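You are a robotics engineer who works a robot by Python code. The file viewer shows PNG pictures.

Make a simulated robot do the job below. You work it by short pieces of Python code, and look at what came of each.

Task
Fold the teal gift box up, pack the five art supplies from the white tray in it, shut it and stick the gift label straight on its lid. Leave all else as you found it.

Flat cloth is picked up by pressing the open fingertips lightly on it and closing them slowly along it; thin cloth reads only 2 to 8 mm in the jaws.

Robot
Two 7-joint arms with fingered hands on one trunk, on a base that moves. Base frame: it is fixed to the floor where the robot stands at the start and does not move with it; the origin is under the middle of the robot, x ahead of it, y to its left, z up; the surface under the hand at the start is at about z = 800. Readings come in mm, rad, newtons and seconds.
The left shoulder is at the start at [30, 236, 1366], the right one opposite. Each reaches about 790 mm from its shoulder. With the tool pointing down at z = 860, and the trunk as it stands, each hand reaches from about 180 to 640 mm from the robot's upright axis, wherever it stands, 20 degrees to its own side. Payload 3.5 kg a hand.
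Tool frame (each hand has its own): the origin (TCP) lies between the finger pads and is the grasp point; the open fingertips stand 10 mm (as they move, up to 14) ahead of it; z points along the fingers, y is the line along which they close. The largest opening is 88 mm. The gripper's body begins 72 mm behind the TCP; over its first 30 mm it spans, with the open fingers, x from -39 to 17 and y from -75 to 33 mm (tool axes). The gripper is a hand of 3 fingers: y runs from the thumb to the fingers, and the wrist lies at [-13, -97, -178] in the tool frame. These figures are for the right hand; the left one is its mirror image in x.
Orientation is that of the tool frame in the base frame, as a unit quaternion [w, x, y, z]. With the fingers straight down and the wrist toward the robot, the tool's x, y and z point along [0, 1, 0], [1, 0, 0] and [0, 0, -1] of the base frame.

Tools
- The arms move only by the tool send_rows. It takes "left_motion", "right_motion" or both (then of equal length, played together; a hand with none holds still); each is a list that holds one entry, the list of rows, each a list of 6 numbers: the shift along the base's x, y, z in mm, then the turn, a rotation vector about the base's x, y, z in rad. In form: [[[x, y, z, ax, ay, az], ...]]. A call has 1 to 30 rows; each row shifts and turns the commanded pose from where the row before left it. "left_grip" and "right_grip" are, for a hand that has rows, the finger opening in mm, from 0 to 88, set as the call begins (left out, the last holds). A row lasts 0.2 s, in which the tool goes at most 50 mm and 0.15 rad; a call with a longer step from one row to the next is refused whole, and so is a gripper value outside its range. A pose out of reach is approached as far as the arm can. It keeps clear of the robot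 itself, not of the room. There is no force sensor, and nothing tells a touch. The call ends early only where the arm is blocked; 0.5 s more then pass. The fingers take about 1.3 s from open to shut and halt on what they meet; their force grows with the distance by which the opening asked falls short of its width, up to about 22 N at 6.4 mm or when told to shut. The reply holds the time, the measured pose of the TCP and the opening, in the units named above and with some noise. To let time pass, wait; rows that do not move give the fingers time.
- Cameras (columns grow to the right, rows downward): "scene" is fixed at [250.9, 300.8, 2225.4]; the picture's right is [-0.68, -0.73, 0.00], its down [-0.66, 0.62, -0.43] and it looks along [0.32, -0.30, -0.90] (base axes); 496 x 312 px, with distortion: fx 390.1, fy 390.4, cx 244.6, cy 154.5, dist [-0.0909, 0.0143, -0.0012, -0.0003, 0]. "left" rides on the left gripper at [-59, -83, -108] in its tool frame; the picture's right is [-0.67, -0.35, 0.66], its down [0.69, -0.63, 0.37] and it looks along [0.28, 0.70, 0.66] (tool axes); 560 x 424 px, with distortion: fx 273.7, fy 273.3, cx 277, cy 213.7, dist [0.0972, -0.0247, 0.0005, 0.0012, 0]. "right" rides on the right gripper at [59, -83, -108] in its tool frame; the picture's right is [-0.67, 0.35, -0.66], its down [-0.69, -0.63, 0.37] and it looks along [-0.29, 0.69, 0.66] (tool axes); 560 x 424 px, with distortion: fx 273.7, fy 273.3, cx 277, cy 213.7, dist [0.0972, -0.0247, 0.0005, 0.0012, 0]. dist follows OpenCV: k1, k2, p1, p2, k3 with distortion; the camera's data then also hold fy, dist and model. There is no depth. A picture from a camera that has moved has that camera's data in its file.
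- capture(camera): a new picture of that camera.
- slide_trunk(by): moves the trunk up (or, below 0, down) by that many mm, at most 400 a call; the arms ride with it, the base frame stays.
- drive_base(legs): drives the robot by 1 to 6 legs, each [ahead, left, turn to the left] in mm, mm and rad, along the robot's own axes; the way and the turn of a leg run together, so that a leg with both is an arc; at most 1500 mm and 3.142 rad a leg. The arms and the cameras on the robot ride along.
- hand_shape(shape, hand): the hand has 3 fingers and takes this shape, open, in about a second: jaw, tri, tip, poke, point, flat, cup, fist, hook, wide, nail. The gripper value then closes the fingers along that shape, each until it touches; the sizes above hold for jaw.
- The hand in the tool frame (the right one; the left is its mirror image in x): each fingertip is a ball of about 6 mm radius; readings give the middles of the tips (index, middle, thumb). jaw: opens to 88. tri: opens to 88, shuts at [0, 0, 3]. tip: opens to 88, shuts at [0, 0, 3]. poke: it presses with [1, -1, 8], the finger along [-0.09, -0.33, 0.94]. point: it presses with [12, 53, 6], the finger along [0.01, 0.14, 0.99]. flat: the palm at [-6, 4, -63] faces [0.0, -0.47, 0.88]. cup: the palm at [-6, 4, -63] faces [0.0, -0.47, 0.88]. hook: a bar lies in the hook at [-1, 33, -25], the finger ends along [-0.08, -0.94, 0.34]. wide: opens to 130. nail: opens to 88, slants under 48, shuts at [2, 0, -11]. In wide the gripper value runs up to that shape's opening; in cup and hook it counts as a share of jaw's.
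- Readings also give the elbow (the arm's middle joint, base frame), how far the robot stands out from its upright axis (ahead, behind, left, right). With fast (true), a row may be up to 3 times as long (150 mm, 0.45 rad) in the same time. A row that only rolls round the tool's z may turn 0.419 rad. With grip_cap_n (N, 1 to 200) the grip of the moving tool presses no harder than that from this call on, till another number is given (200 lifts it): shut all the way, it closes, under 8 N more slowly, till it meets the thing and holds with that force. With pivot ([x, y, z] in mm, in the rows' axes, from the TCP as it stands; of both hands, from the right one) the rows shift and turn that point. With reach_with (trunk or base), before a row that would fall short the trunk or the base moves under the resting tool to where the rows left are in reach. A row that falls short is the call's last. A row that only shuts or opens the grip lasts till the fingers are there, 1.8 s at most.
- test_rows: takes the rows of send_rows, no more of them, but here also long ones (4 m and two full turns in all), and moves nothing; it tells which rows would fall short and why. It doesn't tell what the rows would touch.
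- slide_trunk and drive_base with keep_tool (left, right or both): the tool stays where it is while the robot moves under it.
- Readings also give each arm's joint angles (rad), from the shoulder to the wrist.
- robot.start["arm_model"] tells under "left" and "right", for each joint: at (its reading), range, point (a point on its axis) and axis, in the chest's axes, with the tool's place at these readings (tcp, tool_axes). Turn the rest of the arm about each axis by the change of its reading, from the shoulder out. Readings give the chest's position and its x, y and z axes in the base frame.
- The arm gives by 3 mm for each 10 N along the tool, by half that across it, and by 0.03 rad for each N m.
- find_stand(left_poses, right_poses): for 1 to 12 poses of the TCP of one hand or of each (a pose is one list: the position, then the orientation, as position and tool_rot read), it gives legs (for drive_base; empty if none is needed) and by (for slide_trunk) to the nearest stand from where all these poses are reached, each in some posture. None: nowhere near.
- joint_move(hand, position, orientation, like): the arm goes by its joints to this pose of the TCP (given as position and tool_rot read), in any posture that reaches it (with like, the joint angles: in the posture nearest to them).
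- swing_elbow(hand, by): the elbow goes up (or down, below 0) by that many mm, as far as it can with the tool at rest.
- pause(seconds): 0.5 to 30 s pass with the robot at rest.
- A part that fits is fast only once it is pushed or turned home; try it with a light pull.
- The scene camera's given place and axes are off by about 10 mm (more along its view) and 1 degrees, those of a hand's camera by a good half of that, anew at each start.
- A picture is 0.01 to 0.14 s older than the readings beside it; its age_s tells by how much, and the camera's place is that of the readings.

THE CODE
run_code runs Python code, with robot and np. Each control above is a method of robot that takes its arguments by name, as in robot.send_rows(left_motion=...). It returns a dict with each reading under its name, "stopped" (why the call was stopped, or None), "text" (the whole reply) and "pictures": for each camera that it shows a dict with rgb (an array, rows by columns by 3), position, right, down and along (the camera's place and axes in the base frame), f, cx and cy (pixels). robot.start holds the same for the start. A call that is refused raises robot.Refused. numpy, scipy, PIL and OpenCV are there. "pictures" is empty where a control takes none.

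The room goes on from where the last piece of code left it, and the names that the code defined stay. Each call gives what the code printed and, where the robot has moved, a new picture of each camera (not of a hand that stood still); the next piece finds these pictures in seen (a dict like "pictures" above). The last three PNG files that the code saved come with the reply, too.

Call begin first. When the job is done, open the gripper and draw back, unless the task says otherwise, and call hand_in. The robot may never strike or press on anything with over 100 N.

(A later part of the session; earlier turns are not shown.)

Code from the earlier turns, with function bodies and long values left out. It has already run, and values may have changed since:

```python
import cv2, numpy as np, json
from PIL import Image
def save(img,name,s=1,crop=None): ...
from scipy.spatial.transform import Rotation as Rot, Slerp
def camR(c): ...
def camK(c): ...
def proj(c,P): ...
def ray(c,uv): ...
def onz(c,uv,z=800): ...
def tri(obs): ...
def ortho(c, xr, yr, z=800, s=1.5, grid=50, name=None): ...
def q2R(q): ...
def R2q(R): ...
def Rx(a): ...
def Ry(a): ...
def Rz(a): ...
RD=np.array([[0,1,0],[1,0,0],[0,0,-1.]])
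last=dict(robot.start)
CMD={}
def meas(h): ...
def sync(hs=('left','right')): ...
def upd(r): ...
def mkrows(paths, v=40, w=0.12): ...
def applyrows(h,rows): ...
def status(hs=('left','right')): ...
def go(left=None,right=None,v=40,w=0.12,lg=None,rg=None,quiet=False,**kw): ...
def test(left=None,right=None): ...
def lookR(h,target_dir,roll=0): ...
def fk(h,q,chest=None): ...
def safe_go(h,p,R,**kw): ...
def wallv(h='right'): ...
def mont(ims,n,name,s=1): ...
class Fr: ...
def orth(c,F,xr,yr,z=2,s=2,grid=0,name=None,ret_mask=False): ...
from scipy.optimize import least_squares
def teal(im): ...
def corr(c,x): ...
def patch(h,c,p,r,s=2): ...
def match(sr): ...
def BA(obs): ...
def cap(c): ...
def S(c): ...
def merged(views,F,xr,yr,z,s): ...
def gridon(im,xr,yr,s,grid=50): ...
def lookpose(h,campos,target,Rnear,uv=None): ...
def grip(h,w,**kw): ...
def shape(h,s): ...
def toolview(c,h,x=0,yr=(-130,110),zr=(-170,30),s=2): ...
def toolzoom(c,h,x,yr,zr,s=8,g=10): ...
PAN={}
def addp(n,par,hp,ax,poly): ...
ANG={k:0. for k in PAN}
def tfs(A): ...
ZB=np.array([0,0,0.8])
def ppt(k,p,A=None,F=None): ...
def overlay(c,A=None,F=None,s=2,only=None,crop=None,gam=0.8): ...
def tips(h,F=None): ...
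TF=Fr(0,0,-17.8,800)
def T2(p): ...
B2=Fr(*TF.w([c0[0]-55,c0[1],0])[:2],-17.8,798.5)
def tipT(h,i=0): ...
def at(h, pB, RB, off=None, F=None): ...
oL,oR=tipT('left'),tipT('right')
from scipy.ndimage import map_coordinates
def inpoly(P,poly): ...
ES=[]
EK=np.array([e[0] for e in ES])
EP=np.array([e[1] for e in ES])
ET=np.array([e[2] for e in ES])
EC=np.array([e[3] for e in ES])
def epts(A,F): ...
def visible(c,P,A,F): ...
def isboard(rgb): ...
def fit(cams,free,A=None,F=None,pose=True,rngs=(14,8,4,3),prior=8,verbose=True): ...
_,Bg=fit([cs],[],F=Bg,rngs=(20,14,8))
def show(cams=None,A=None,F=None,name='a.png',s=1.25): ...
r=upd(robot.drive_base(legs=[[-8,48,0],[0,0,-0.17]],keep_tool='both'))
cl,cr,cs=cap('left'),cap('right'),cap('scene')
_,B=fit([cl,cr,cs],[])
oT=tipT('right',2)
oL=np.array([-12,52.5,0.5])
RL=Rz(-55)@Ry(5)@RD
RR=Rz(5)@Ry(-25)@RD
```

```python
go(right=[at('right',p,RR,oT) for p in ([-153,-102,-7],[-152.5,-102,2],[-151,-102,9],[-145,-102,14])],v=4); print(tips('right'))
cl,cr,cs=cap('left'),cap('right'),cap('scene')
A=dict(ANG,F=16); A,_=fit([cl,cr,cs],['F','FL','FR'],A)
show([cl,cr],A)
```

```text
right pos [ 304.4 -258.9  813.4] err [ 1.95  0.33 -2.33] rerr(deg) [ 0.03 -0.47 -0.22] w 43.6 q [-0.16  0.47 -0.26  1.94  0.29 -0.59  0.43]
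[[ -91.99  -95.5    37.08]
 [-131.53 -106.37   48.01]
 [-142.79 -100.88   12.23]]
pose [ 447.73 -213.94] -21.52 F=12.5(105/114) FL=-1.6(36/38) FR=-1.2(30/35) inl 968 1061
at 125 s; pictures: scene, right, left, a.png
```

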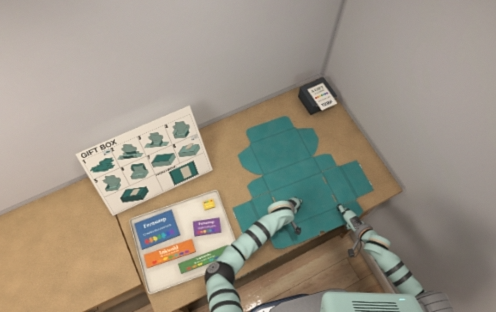

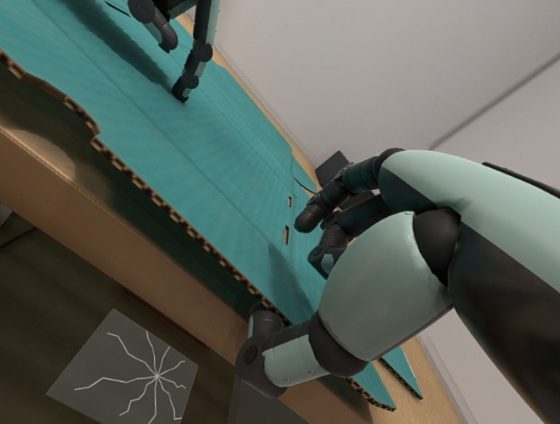

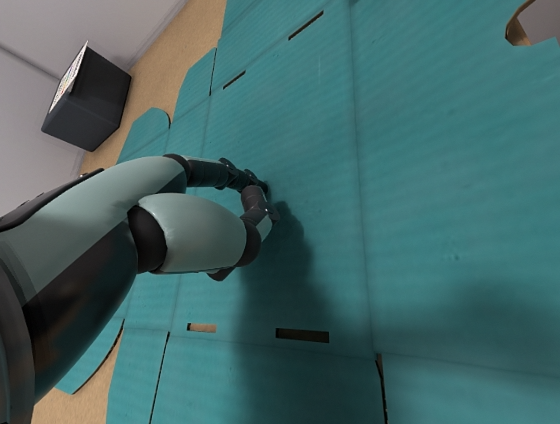

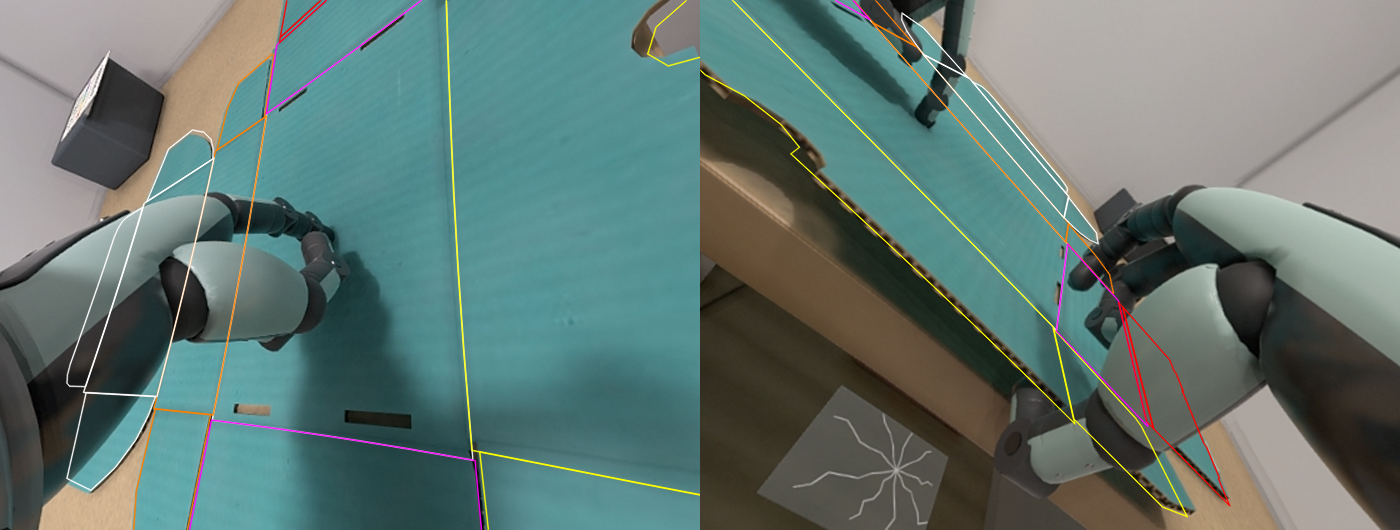

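```python
B=_
def arcF(th,y,r=65,off=7.5):
    t=np.radians(th); return [-76.8-r*np.cos(t)-off*np.sin(t),y,1.5+r*np.sin(t)-off*np.cos(t)]
go(right=at('right',arcF(20,-50),RR,oT),v=10,quiet=True)
go(right=[at('right',arcF(t,-50),RR,oT) for t in range(25,91,5)],v=8); print(tips('right')[2],arcF(90,-50))
cl,cr,cs=cap('left'),cap('right'),cap('scene')
A=dict(ANG,F=88); A,B=fit([cl,cr,cs],['F','FL','FR'],A)
show([cl,cr],A)
```

```text
right pos [ 382.4 -238.   866.5] err [ 1.5   0.19 -1.73] rerr(deg) [ 0.07 -0.36 -0.19] w 44.4 q [ 0.05  0.33 -0.28  1.96  0.34 -0.89  0.48]
[-81.76 -48.46  67.3 ] [np.float64(-84.3), -50, np.float64(66.5)]
pose [ 456.06 -216.48] -18.32 F=81.3(89/112) FL=-2.5(6/7) FR=1.1(22/23) inl 919 981
at 130 s; pictures: scene, right, a.png
```

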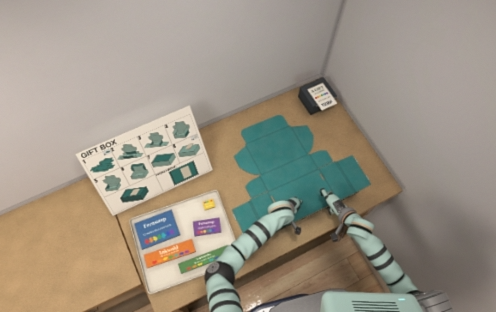

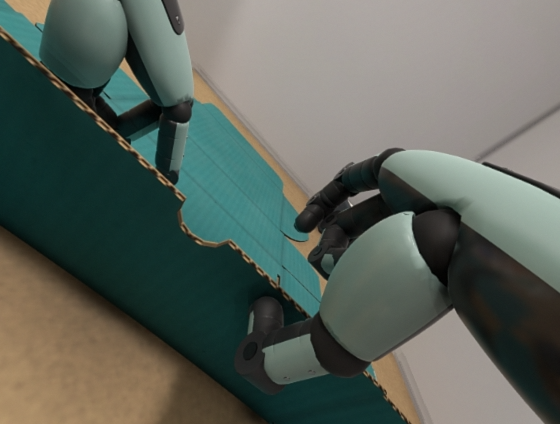

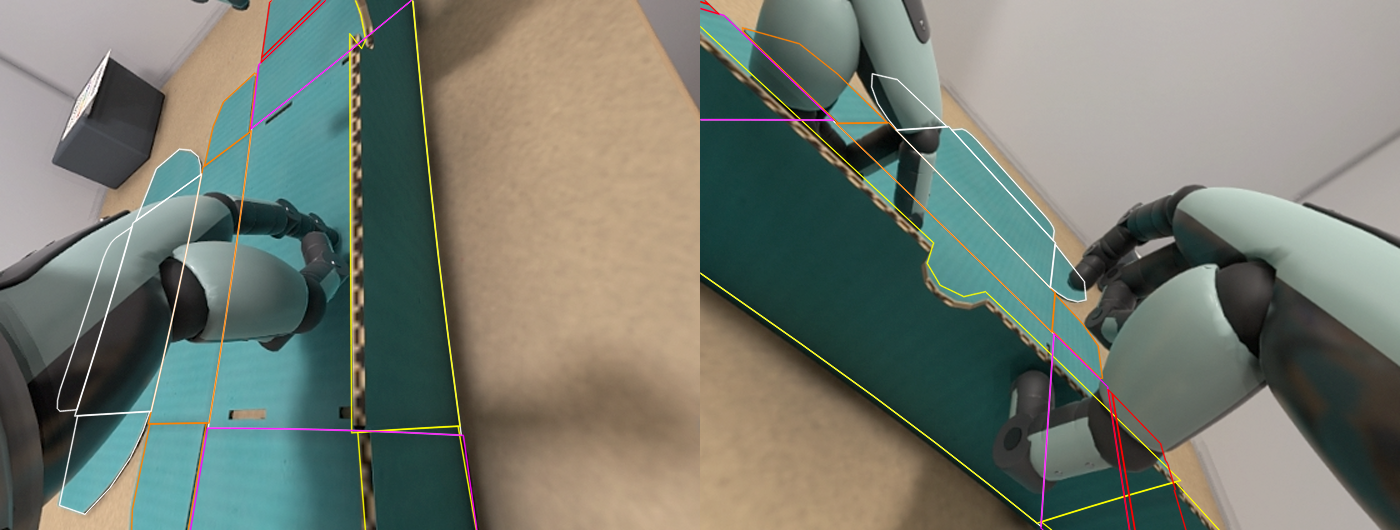

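```python
print(tips('left')[0],tipT('left'))
go(right=[at('right',arcF(t,-40),RR,oT) for t in range(75,24,-10)],v=10); 
cl,cr,cs=cap('left'),cap('right'),cap('scene')
best=None
for f0 in (40,50,60,70):
    A,Bx=fit([cl,cr,cs],['F'],dict(ANG,F=f0))
show([cl,cr],A,Bx)
```

```text
[-19.73  22.98   6.71] [-12.1  52.5   1. ]
right pos [ 344.5 -217.2  823.5] err [ 2.48  0.58 -0.4 ] rerr(deg) [-0.05 -0.26 -0.49] w 44.4 q [-0.09  0.38 -0.33  1.94  0.29 -0.69  0.4 ]
pose [ 457.85 -217.17] -18.2 F=39.3(102/113) inl 913 1028
pose [ 457.69 -217.09] -18.19 F=48.7(72/105) inl 838 961
pose [ 457.7 -217.1] -18.17 F=59.0(80/94) inl 787 851
pose [ 457.22 -216.82] -18.21 F=67.5(76/106) inl 773 853
at 133 s; pictures: scene, right, a.png
```

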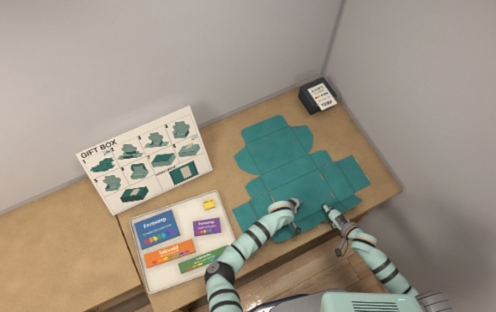

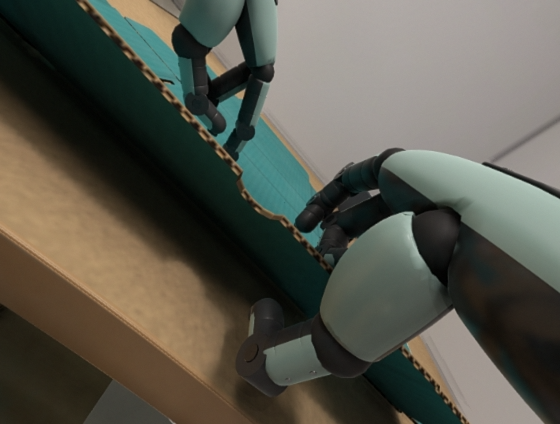

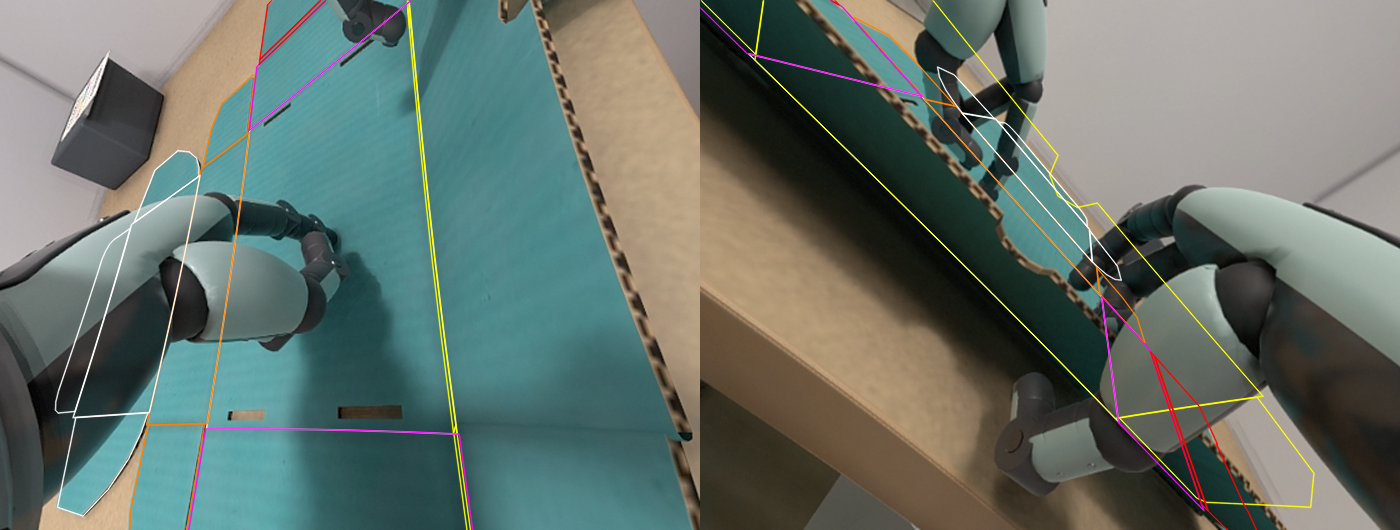

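```python
B=Bx
def score(cams,A,F,keys,G=None):
    P,D=epts(A,F); m=np.isin(EK,keys)&(EC==0); P=P[m];D=D[m]; tot=0
    for c in cams:
        if '_g' not in c:
            tl=isboard(c['rgb']); lg=np.log(cv2.GaussianBlur(c['rgb'],(0,0),1.0).astype(np.float32)[...,1]+8); t2=cv2.GaussianBlur(np.clip(tl,-0.05,0.25),(0,0),0.8)
            c['_g']=(np.gradient(t2),np.gradient(lg),cv2.dilate(tl,np.ones((7,7)))>0.17)
        (ty,tx),(ly,lx),nb=c['_g']; H,W=nb.shape
        uv=proj(c,P); t=proj(c,P+D)-uv; ok=visible(c,P,A,F)&~np.isnan(uv).any(1)&~np.isnan(t).any(1)
        uv=uv[ok];t=t[ok]; ok=(uv[:,0]>3)&(uv[:,0]<W-4)&(uv[:,1]>3)&(uv[:,1]<H-4); uv=uv[ok];t=t[ok]
        if not len(uv): continue
        t/=np.linalg.norm(t,axis=1,keepdims=True)+1e-9; n=np.c_[t[:,1],-t[:,0]]; best=0
        for d in ((-2,-1,0,1,2) if c.get('name')!='scene' else (0,)):
            q=np.round(uv+n*d).astype(int); i=(q[:,1],q[:,0])
            a=2*abs(tx[i]*n[:,0]+ty[i]*n[:,1])+np.minimum(abs(lx[i]*n[:,0]+ly[i]*n[:,1]),0.08)-2*abs(tx[i]*t[:,0]+ty[i]*t[:,1])
            best=np.maximum(best,np.clip(a,0,0.12)*nb[i])
        tot+=(best-0.03).sum()
    return tot
def kids(k): return [k]+[j for c in PAN if PAN[c]['par']==k for j in kids(c)]
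def scan(cams,k,lo,hi,A=None,F=None,st=2,keys=None):
    A=dict(A or ANG);F=F or B; r=[]
    for a in np.arange(lo,hi+.1,st):
        A[k]=float(a); r.append((score(cams,A,F,keys or kids(k)),float(a)))
    r.sort(reverse=True); print('scan',k,[(a,round(s,1)) for s,a in r[:4]]); A[k]=r[0][1]; return A
def cams3(): return [cap('left'),cap('right'),cap('scene')]
C=[cl,cr,cs]; A=scan(C,'F',20,90)
p=np.array(arcF(25,-40))
for d in ([-8,0,8],[-16,0,16],[-25,0,25]):
    go(right=at('right',p+d,RR,oT),v=8,quiet=True); C=cams3(); A=scan(C,'F',20,90)
A,B=fit(C,['F','FL','FR'],A); show(C[:2],A)
```

```text
scan F [(40.0, np.float64(6.5)), (44.0, np.float64(5.9)), (42.0, np.float64(5.8)), (38.0, np.float64(4.5))]
scan F [(44.0, np.float64(7.2)), (42.0, np.float64(6.6)), (40.0, np.float64(6.6)), (38.0, np.float64(4.6))]
scan F [(42.0, np.float64(8.5)), (40.0, np.float64(7.1)), (44.0, np.float64(6.3)), (38.0, np.float64(4.7))]
scan F [(42.0, np.float64(8.3)), (40.0, np.float64(7.5)), (44.0, np.float64(6.4)), (38.0, np.float64(5.2))]
pose [ 457.77 -217.38] -18.24 F=42.3(121/136) FL=-7.0(40/45) FR=-3.0(35/39) inl 1003 1093
at 135 s; pictures: scene, right, left, a.png
```

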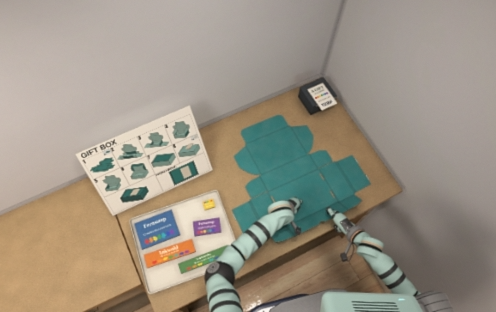

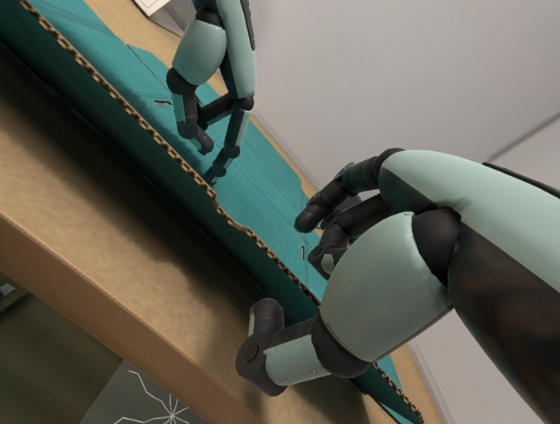

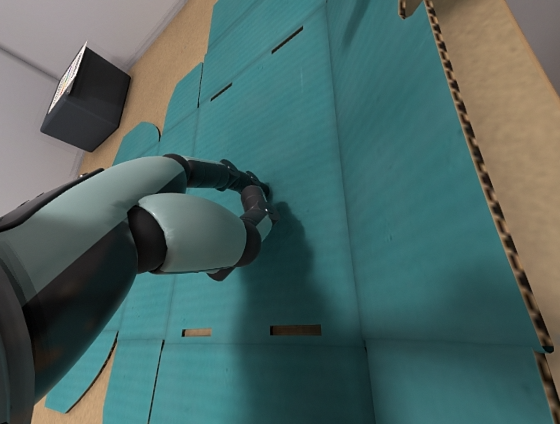

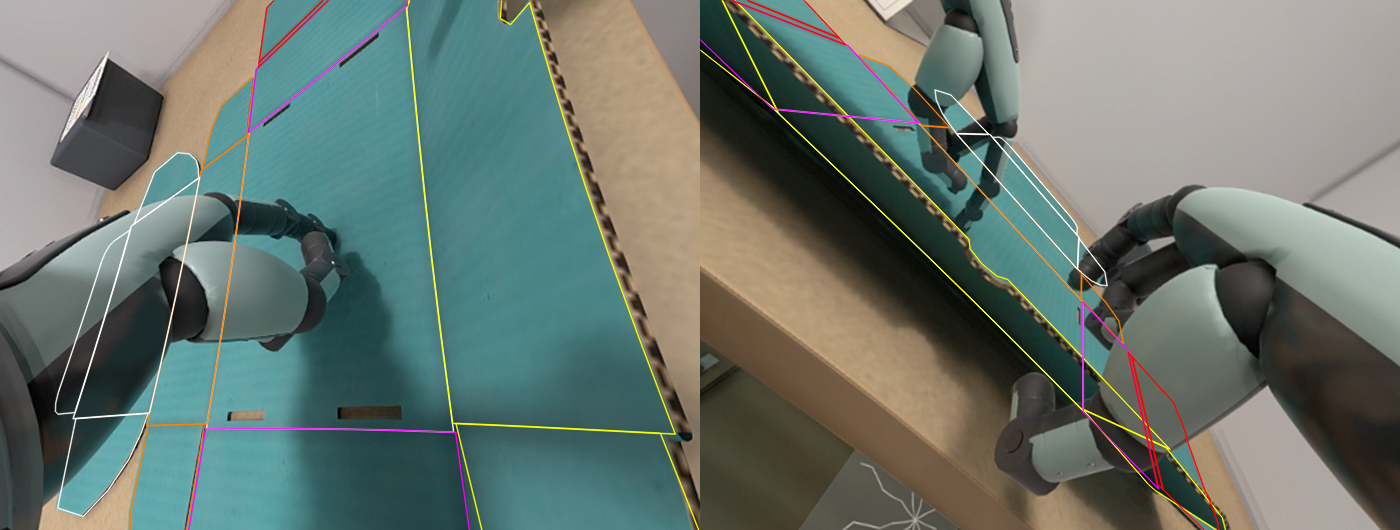

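```python
ANG.update(F=42)
pL=tips('left')[0]
go(left=at('left',[pL[0],pL[1],30],RL,oL),quiet=True,v=15)
RL=Rz(-85)@Ry(5)@RD
print(test(left=at('left',[15,25,3],RL,oL))['text'][:200])
go(left=at('left',[15,25,30],RL,oL),quiet=True)
go(left=at('left',[15,25,2.5],RL,oL),v=10)
go(right=[at('right',arcF(t,-45),RR,oT) for t in range(40,111,7)],v=10); print(tips('right')[2])
C=cams3(); A=scan(C,'F',80,130); A,B=fit(C,['F','FL','FR'],A); show(C[:2],A)
```

```text
every row is in reach
left fingertips at the last pose, as now bent (base frame): [[482.0, -198.0, 803.0], [512.0, -150.0, 856.0], [483.0, -174.0, 828.0]]
left pos [ 504.8 -148.1  810.7] err [1.32 2.11 4.13] rerr(deg) [-0.78  0.55  0.15] w 80.4 q [ 1.07  0.1  -0.9   0.68  1.57 -1.06 -0.5 ]
right pos [ 417.3 -246.3  864.8] err [ 1.75  1.48 -2.07] rerr(deg) [ 0.16 -0.28 -0.04] w 44.4 q [ 0.18  0.37 -0.3   1.83  0.43 -0.85  0.44]
[-59.29 -41.72  65.51]
scan F [(108.0, np.float64(4.7)), (110.0, np.float64(4.6)), (106.0, np.float64(4.1)), (80.0, np.float64(4.0))]
pose [ 458.97 -221.5 ] -16.23 F=108.1(95/109) FL=5.7(34/36) FR=-1.8(29/32) inl 826 891
at 142 s; pictures: scene, right, left, a.png
```

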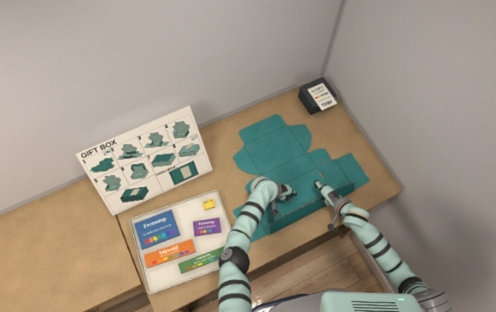

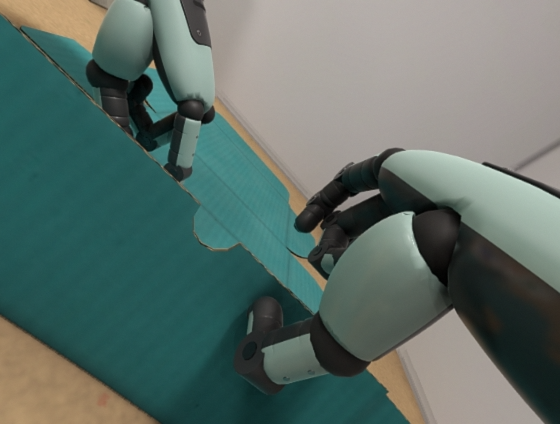

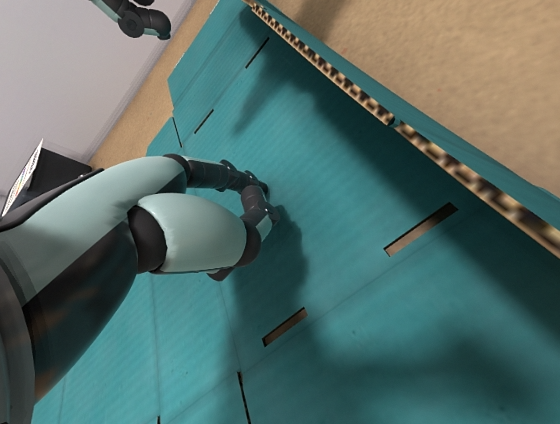

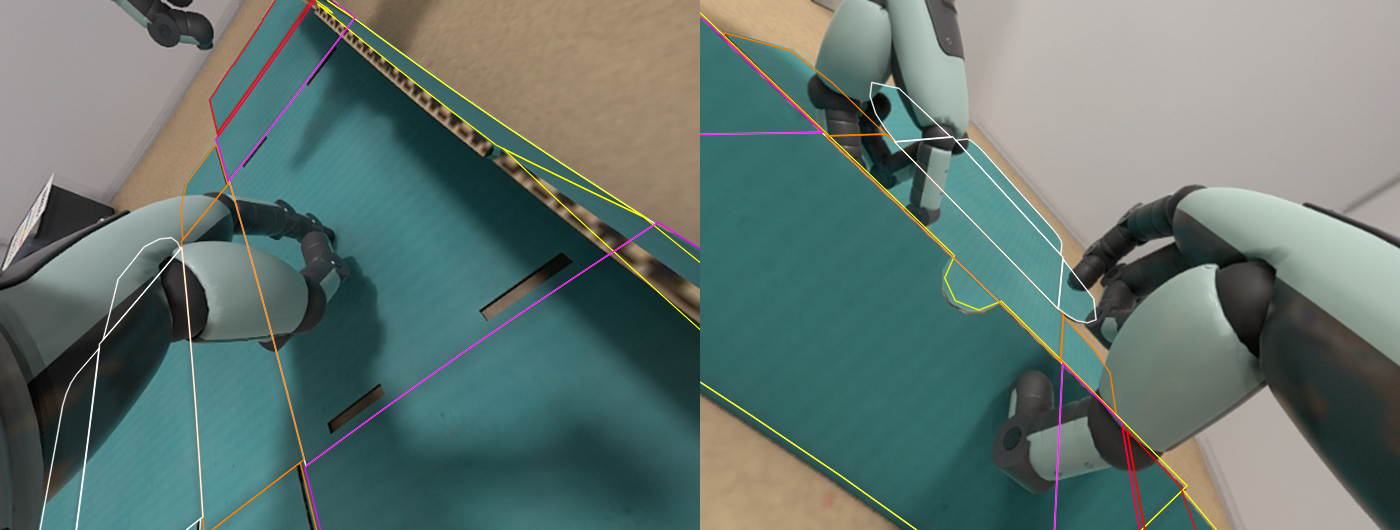

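```python
go(right=[at('right',arcF(t,-42),RR,oT) for t in range(112,137,4)],v=10); print(tips('right')[2])
C=cams3(); A=scan(C,'F',110,150); A,B=fit(C,['F','FL','FR'],A)
go(right=[at('right',arcF(t,-42),RR,oT) for t in range(130,79,-10)]+[at('right',[-115,-42,75],RR,oT),at('right',[-135,-42,90],RR,oT)],v=12)
C=cams3(); A=scan(C,'F',40,120); A,B=fit(C,['F','FL','FR'],A); show(C[:2],A)
```

```text
right pos [ 445.6 -257.6  855.9] err [1.61 0.25 2.12] rerr(deg) [ 0.35 -0.24 -0.57] w 45.0 q [ 0.27  0.38 -0.33  1.68  0.46 -0.77  0.4 ]
[-33.3  -40.95  54.43]
scan F [(136.0, np.float64(5.1)), (138.0, np.float64(4.5)), (140.0, np.float64(4.2)), (142.0, np.float64(3.4))]
pose [ 459.69 -222.19] -16.21 F=136.3(99/109) FL=-1.3(28/32) FR=-5.8(31/33) inl 783 850
right pos [ 351.7 -230.4  890.8] err [ 2.75  0.31 -0.93] rerr(deg) [-0.05 -0.62 -0.1 ] w 44.4 q [-0.    0.48 -0.28  2.1   0.5  -0.91  0.46]
scan F [(92.0, np.float64(7.7)), (94.0, np.float64(7.6)), (90.0, np.float64(7.6)), (88.0, np.float64(7.4))]
pose [ 461.55 -220.71] -16.24 F=92.1(88/123) FL=-1.4(32/35) FR=-5.3(36/37) inl 857 943
at 147 s; pictures: scene, right, left, a.png
```

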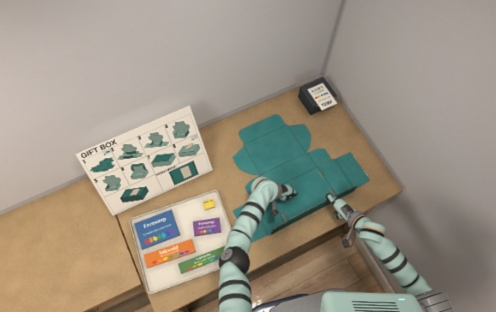

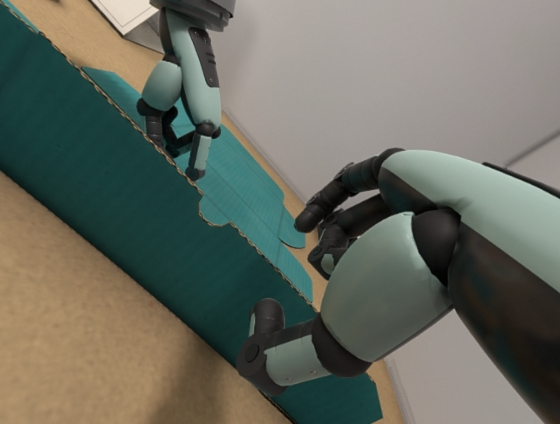

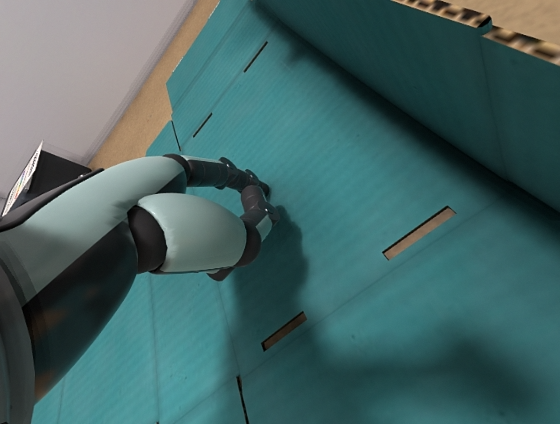

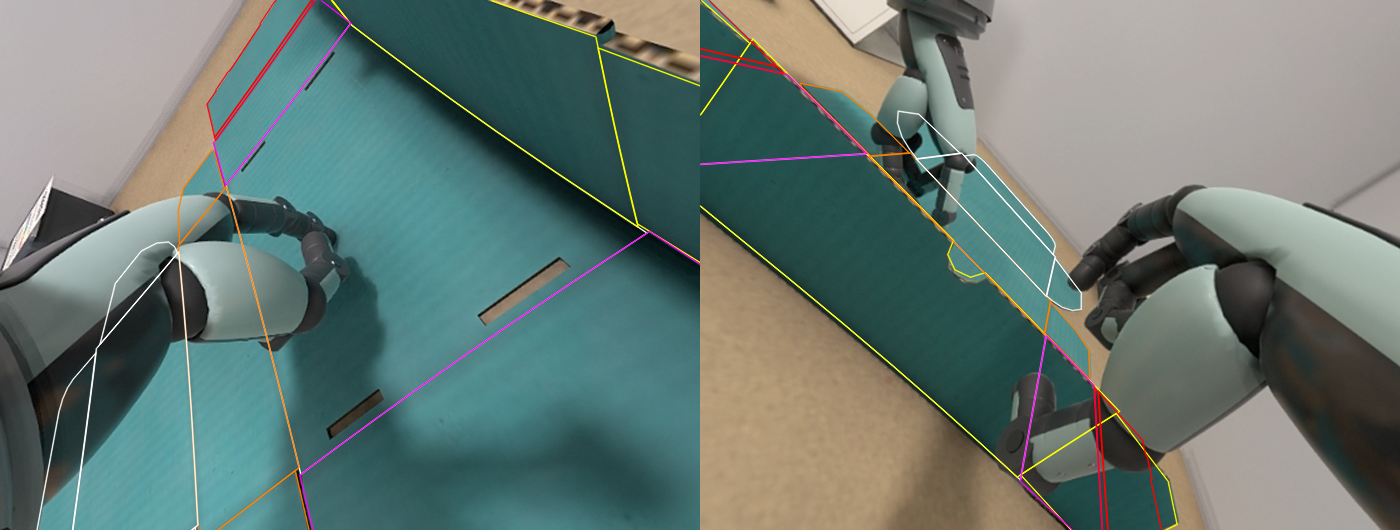

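```python
ANG.update(F=92)
go(left=at('left',[15,25,130],RL,oL),quiet=True,v=25)
go(left=(B.w([-40,150,170]),B.R@Rz(-30)@RD),quiet=True)
pr_,Rr_=lookpose('right',TF.w([300,-260,200]),TF.w([250,150,-300]),TF.R@Rz(70)@Ry(10)@RD,uv=(170,200))
print(TF.l(pr_),TF.R.T@Rr_); 
go(right=(B.w([-150,-100,170]),B.R@RD),quiet=True)
safe_go('right',pr_,Rr_); print(wallv())
c=cap('right'); im=cv2.resize((255*(c['rgb']/255.)**0.7).astype(np.uint8),None,fx=2,fy=2,interpolation=cv2.INTER_CUBIC)
RB=Fr(*last['robot x, y, heading'][:2],np.degrees(last['robot x, y, heading'][2]),0)
for z in (0,300,600,800):
    for x in (0,100,200,300):
        uv=proj(c,RB.w([x,0,z]))
        if not np.isnan(uv).any(): cv2.circle(im,tuple((uv*2).astype(int)),3,(255,0,0),-1); cv2.putText(im,f'{x},{z}',tuple((uv*2+4).astype(int)),0,0.4,(255,255,0),1)
Image.fromarray(im).save('a.png')
```

```text
[ 349.22 -180.74   93.52] [[-0.95  0.22 -0.23]
 [ 0.2   0.97  0.12]
 [ 0.25  0.07 -0.97]]
right pos [ 280.2 -279.   891.9] err [ 2.95 -0.15 -1.62] rerr(deg) [ 0.21 -0.28 -0.16] w 44.4 q [ 0.48  0.74 -0.25  1.45  2.28 -2.09 -0.43]
[-287, -304, -298, -260]
at 156 s; pictures: scene, right, left, a.png
```

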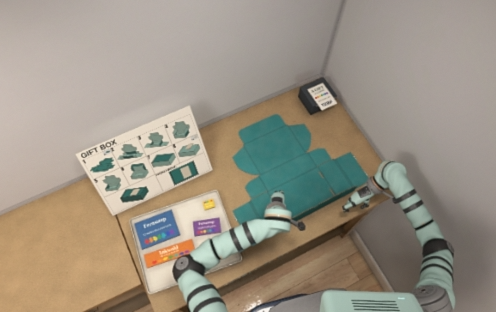

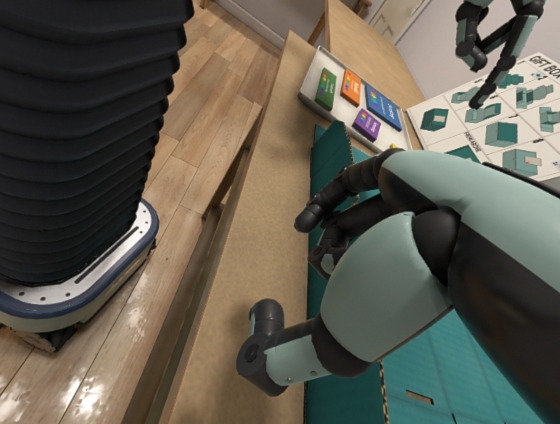

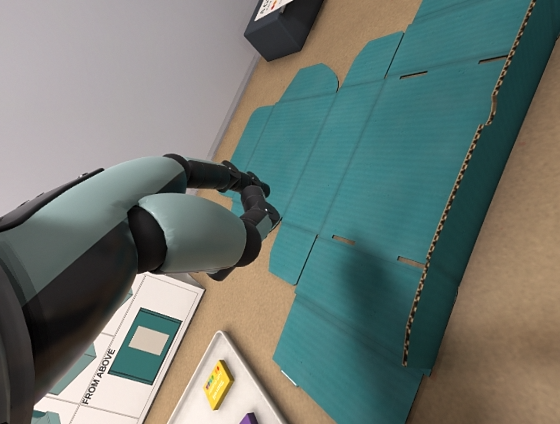

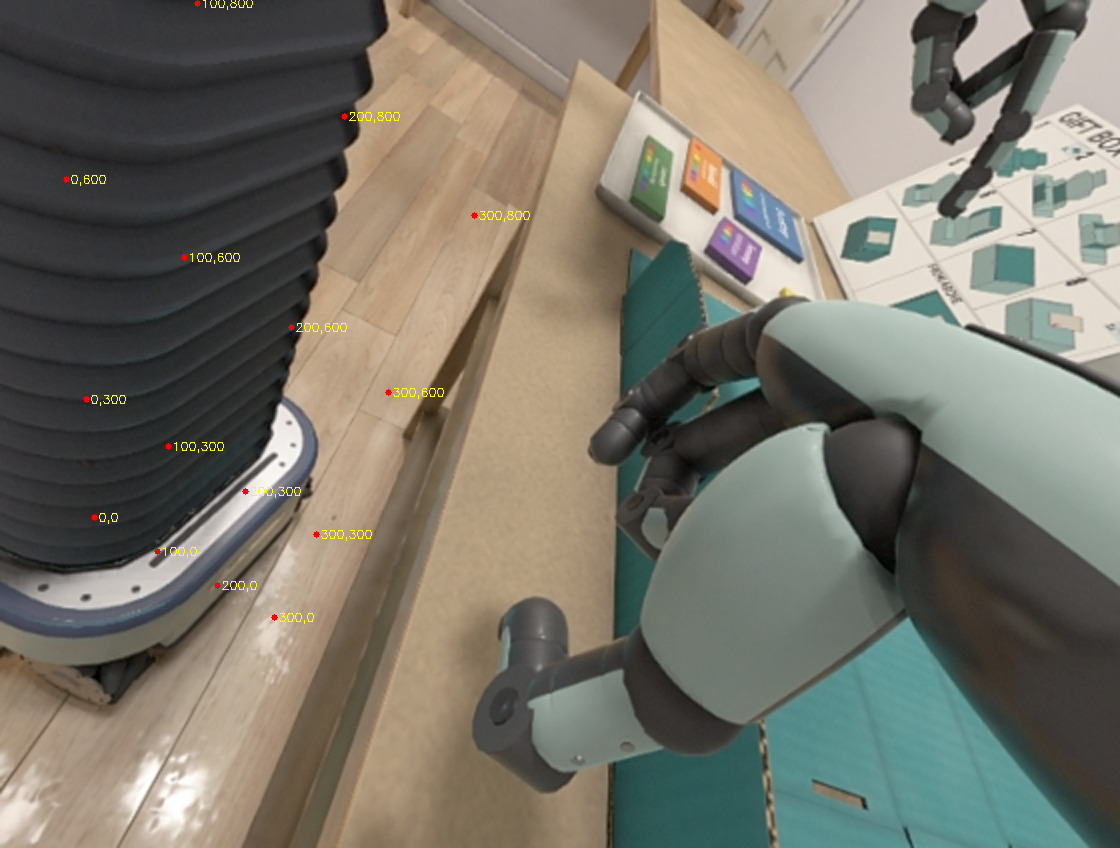

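```python
go(right=(B.w([-120,-100,170]),B.R@Rz(60)@RD),quiet=True)
go(right=(B.w([-77,-40,150]),B.R@RD),quiet=True)
grip('right',88); shape('right','jaw'); grip('right',88); grip('right',40)
C=cams3(); A,B=fit(C,['F','FL','FR'],ANG); print(TF.l(B.o))
go(right=(B.w([-76,-30,45]),B.R@RD),v=25)
grip('right',0,grip_cap_n=5)
c0=TF.l(B.o); B2=Fr(*TF.w([422,c0[1]-5,0])[:2],-17.8,799)
go(right=(B2.w([-76,-30,45]),B2.R@RD),v=8)
grip('right',40,grip_cap_n=200)
go(right=(B2.w([-76,-60,150]),B2.R@RD),v=25)
C=cams3(); A,B=fit(C,['F','FL','FR'],ANG,B2); print(TF.l(B.o)); show(C[:2],A)
```

```text
right w 76.6 [[-0.3, 48.8, 2.2], [-6.6, -3.5, -38.9], [0.5, -50.1, 1.3]]
right jaw None 76.6 [[4.8, 49.4, 1.6], [-10.0, 44.0, 4.2], [0.5, -50.1, 1.3]]
right w 79.4 [[4.8, 49.4, 1.6], [-9.0, 49.8, 3.8], [0.5, -50.1, 1.3]]
right w 36.3 [[5.1, 25.4, 3.9], [-9.3, 26.2, 3.0], [0.3, -25.5, 3.6]]
pose [ 459.54 -220.53] -16.17 F=90.4(117/138) FL=-1.6(25/29) FR=-1.7(32/37) inl 1187 1256
[504.96 -69.5   -1.  ]
right pos [ 382.4 -226.9  842.6] err [ 4.21  1.28 -1.4 ] rerr(deg) [ 0.21 -0.27 -0.5 ] w 38.3 q [ 0.32  0.47 -0.43  1.84  0.73 -1.46  0.83]
right w 0.1 [[4.6, 4.1, 3.9], [-9.4, 4.7, 2.8], [0.0, -7.0, 2.1]]
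right pos [ 301.2 -203.6  843.8] err [ 3.71  1.66 -0.2 ] rerr(deg) [-0.03 -0.16 -0.34] w 0.1 q [ 0.08  0.53 -0.42  2.13  0.68 -1.52  0.9 ]
right w 37.6 [[5.2, 25.5, 2.7], [-9.1, 25.5, 3.2], [-0.3, -28.1, 3.1]]
right pos [ 293.3 -232.6  949.1] err [4.98 1.23 0.1 ] rerr(deg) [-0.03 -0.16 -0.34] w 37.7 q [ 0.21  0.63 -0.23  2.32  1.1  -1.93  1.08]
pose [ 381.63 -197.35] -15.54 F=86.4(81/91) FL=-2.3(24/24) FR=-1.9(29/33) inl 1108 1168
[423.69 -71.24  -1.  ]
at 178 s; pictures: scene, right, a.png
```

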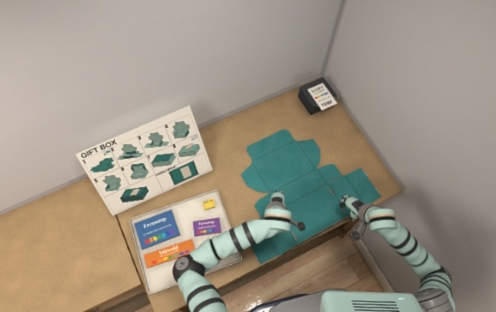

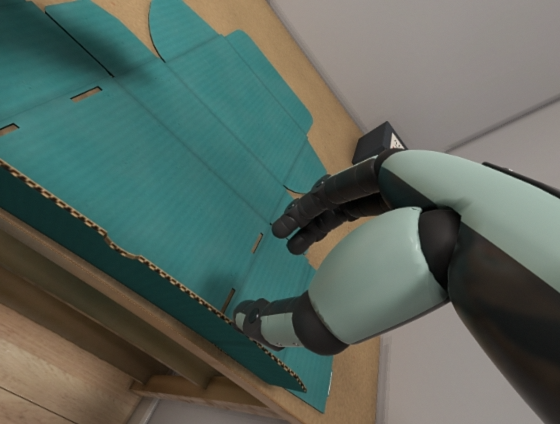

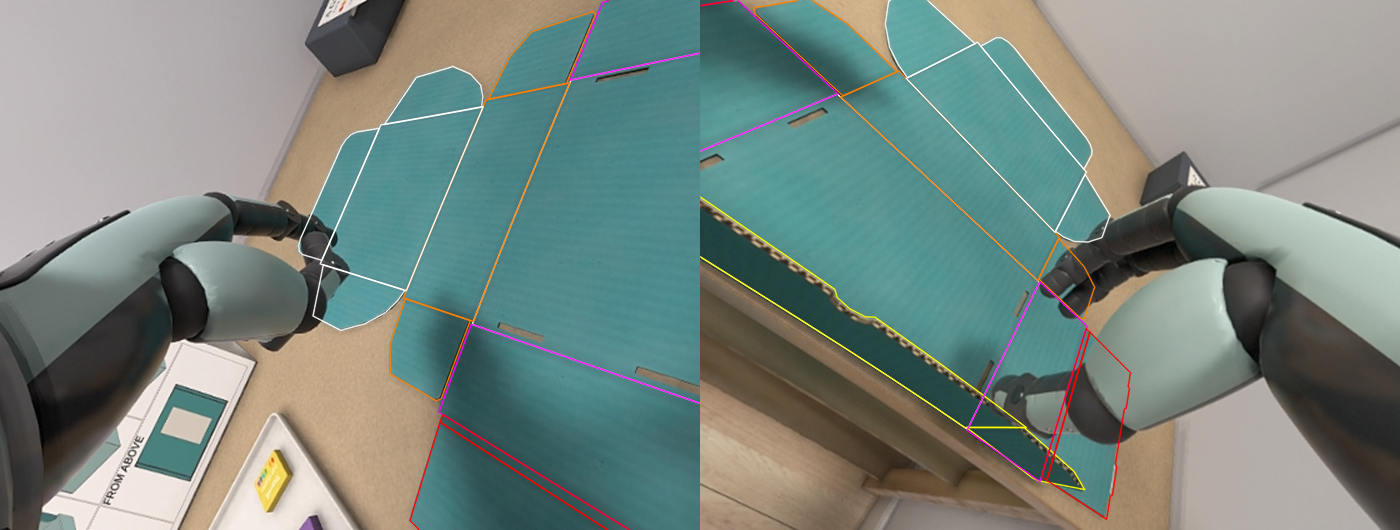

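```python
ANG.update(F=87)
def trim(hs=('left','right'),n=3):
    acc={h:[] for h in hs}
    for i in range(n):
        upd(robot.capture(camera='scene'))
        for h in hs: acc[h].append(meas(h))
    for h in hs: CMD[h]=(np.mean([a[0] for a in acc[h]],0),Rot.from_matrix([a[1] for a in acc[h]]).mean().as_matrix())
trim()
go(right=(B.w([80,-110,170]),B.R@RD),left=(B.w([60,130,170]),B.R@Rz(-30)@RD),quiet=True)
r=upd(robot.drive_base(legs=[[63,13,0]],keep_tool='both')); print(r['stopped'],TF.l([*last['robot x, y, heading'][:2],0]),last['robot x, y, heading'])
r=upd(robot.slide_trunk(by=-60,keep_tool='both')); print(r['stopped'],r['chest position'],r['stands out']); trim(); status(); print(wallv(),last['left_elbow'],last['right_elbow'])
oI=np.array([0,27.5,-10.6])
RR=Rz(-15)@Ry(7)@RD
print(test(right=at('right',[305,-124,7],RR,oI))['text'][:300])
```

```text
None [  70.8   165.15 -800.  ] [117.9, 135.6, -0.52]
None [123.2, 130.7, 1169.8] [554.0, 264.0, 361.0, 499.0]
left pos [475.  -88.1 969.2] err [ 0. -0. -0.] rerr(deg) [-0.  0. -0.] w 0.0 q [ 1.19  0.49 -0.99  2.1   1.4  -2.18  2.02]
right pos [ 427.7 -326.5  968. ] err [0. 0. 0.] rerr(deg) [ 0. -0. -0.] w 37.7 q [ 0.59  0.74 -0.13  2.06  1.41 -2.    1.04]
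[-291, -272, -194, -193] [558.9, 226.9, 1061.6] [94.1, -334.9, 984.3]
every row is in reach
right fingertips at the last pose, as now bent (base frame): [[642.0, -392.0, 793.0], [635.0, -404.0, 792.0], [595.0, -370.0, 799.0]]
at 184 s; pictures: scene, right, left
```

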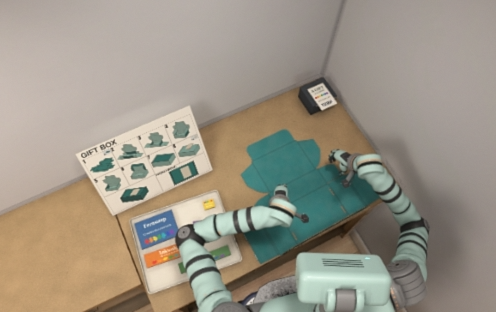

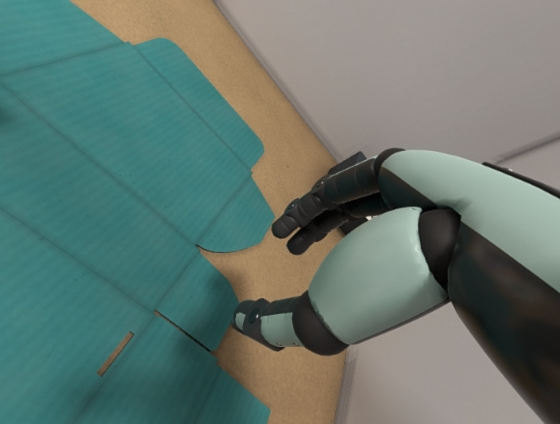

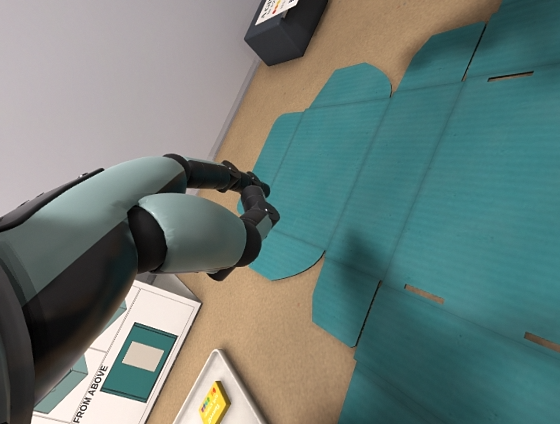

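```python
shape('left','jaw'); grip('left',88); grip('left',70)
shape('right','nail'); grip('right',88); grip('right',44)
C=cams3(); A,B=fit(C,['F'],ANG)
oI=np.array([0,27.5,-10.6]); RLp=Rz(-40)@RD
go(left=(B.w([0,35,100]),B.R@RLp),right=at('right',[305,-120,50],RR,oI),quiet=True)
go(left=(B.w([0,35,22]),B.R@RLp),right=at('right',[305,-120,18],RR,oI),v=20,quiet=True); trim()
for z in (14,12,10,8):
    go(left=(B.w([0,35,z]),B.R@RLp),v=5,quiet=True); print('L',z,B.l(meas('left')[0]),tips('left')[:,2])
for z in (12,10,8,7,6,5):
    go(right=at('right',[303,-120,z],RR,oI),v=5,quiet=True); p,R=meas('right'); print('R',z,B.l(p+R@oI),tips('right')[0],tipT('right'))
```

```text
left jaw None 80.0 [[-4.7, 48.7, 1.5], [9.2, 47.0, 3.5], [-1.1, -45.6, 3.0]]
left w 80.7 [[-4.7, 48.7, 1.5], [8.8, 50.2, 3.8], [-0.1, -50.2, 1.8]]
left w 68.5 [[-5.1, 39.6, 3.4], [9.2, 41.1, 2.5], [0.3, -41.9, 1.1]]
right nail None 77.3 [[0.5, 48.8, 2.0], [-8.0, -1.4, -36.9], [-0.3, -49.8, 1.2]]
right w 77.2 [[0.4, 49.1, 1.8], [-7.0, -2.6, -38.6], [-0.3, -49.8, 1.2]]
right w 43.6 [[-0.2, 28.7, -11.0], [-7.0, -2.6, -38.6], [0.0, -28.9, -11.5]]
pose [ 384.21 -197.53] -15.72 F=82.8(54/54) inl 992 1040
L 14 [ 1.08 33.79 12.8 ] [ 9.65  9.36 11.44]
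L 12 [ 0.9  34.05 12.3 ] [ 9.23  8.93 10.85]
L 10 [ 0.41 34.33 13.3 ] [10.41 10.16 11.65]
L 8 [ 0.35 33.79 13.3 ] [10.41 10.96 11.65]
R 12 [ 302.63 -119.7    12.13] [ 303.78 -120.21   12.38] [ -0.2  28.7 -11. ]
R 10 [ 302.02 -119.36   10.83] [ 303.16 -119.87   11.08] [ -0.2  28.7 -11. ]
R 8 [ 302.57 -118.37    7.83] [ 303.72 -118.88    8.08] [ -0.2  28.7 -11. ]
R 7 [ 302.13 -119.72    6.85] [ 303.27 -120.23    7.1 ] [ -0.2  28.7 -11. ]
R 6 [ 302.03 -119.47    6.48] [ 303.17 -119.98    6.73] [ -0.2  28.7 -11. ]
R 5 [ 302.44 -119.85    6.53] [ 302.56 -118.95    7.24] [  0.9  27.3 -11.3]
at 200 s; pictures: scene, right, left
```

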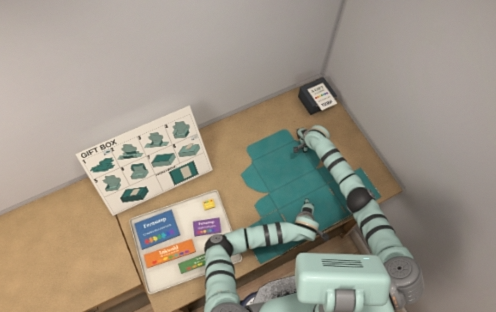

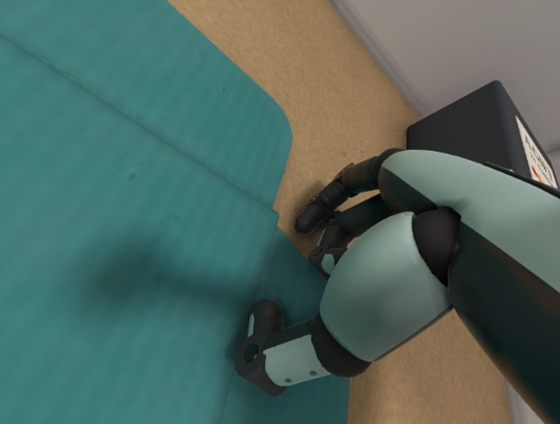

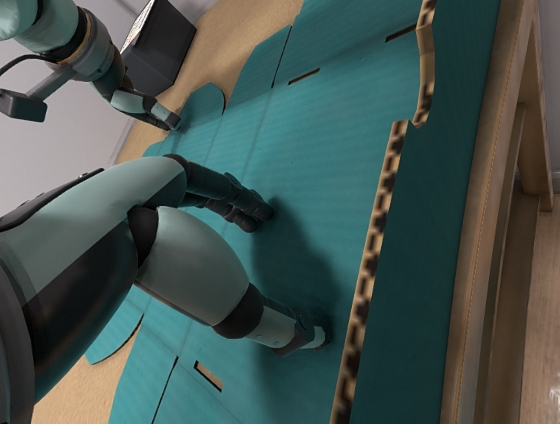

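```python
ZB=np.array([0,0,1.5])
def tp(h,o): p,R=meas(h); return B.l(p+R@np.array(o))
d=np.array([-0.966,0.259,0])
for s in (4,7,10,13,16):
    go(right=at('right',np.array([303,-121,5.5])+d*s,RR,oI),v=3,quiet=True); print(s,tp('right',oI),tips('right')[0],tipT('right'))
c1=cap('right'); c1l=cap('left')
for z in (9,14):
    go(right=at('right',np.array([303,-121,z])+d*17,RR,oI),v=2,quiet=True); print(z,tp('right',oI),tips('right')[0],tipT('right'))
c2=cap('right'); c2l=cap('left')
mont([overlay(c,s=4,crop=(230,160,370,300)) for c in (c1,c2)]+[overlay(c,s=4,crop=(110,60,250,170)) for c in (c1l,c2l)],2,'a.png')
```

```text
4 [ 299.71 -119.78    7.58] [ 300.26 -119.93    6.41] [ 0.  28.2 -9.5]
7 [ 296.13 -118.5     6.28] [ 297.1  -118.34    7.08] [  0.4  28.3 -11.5]
10 [ 293.07 -117.62    7.36] [ 294.04 -117.47    8.16] [  0.4  28.3 -11.5]
13 [ 290.19 -117.05    8.86] [ 291.49 -116.98    8.21] [  0.4  28.8 -10.1]
16 [ 289.71 -115.72    8.01] [ 292.6  -116.39    6.67] [ 0.1 30.6 -9.6]
9 [ 287.77 -117.13   10.75] [ 288.29 -117.17   10.79] [  0.1  28.  -10.7]
14 [ 286.28 -117.56   13.73] [ 285.91 -117.26   13.48] [  0.2  27.1 -10.3]
at 206 s; pictures: scene, right, a.png
```

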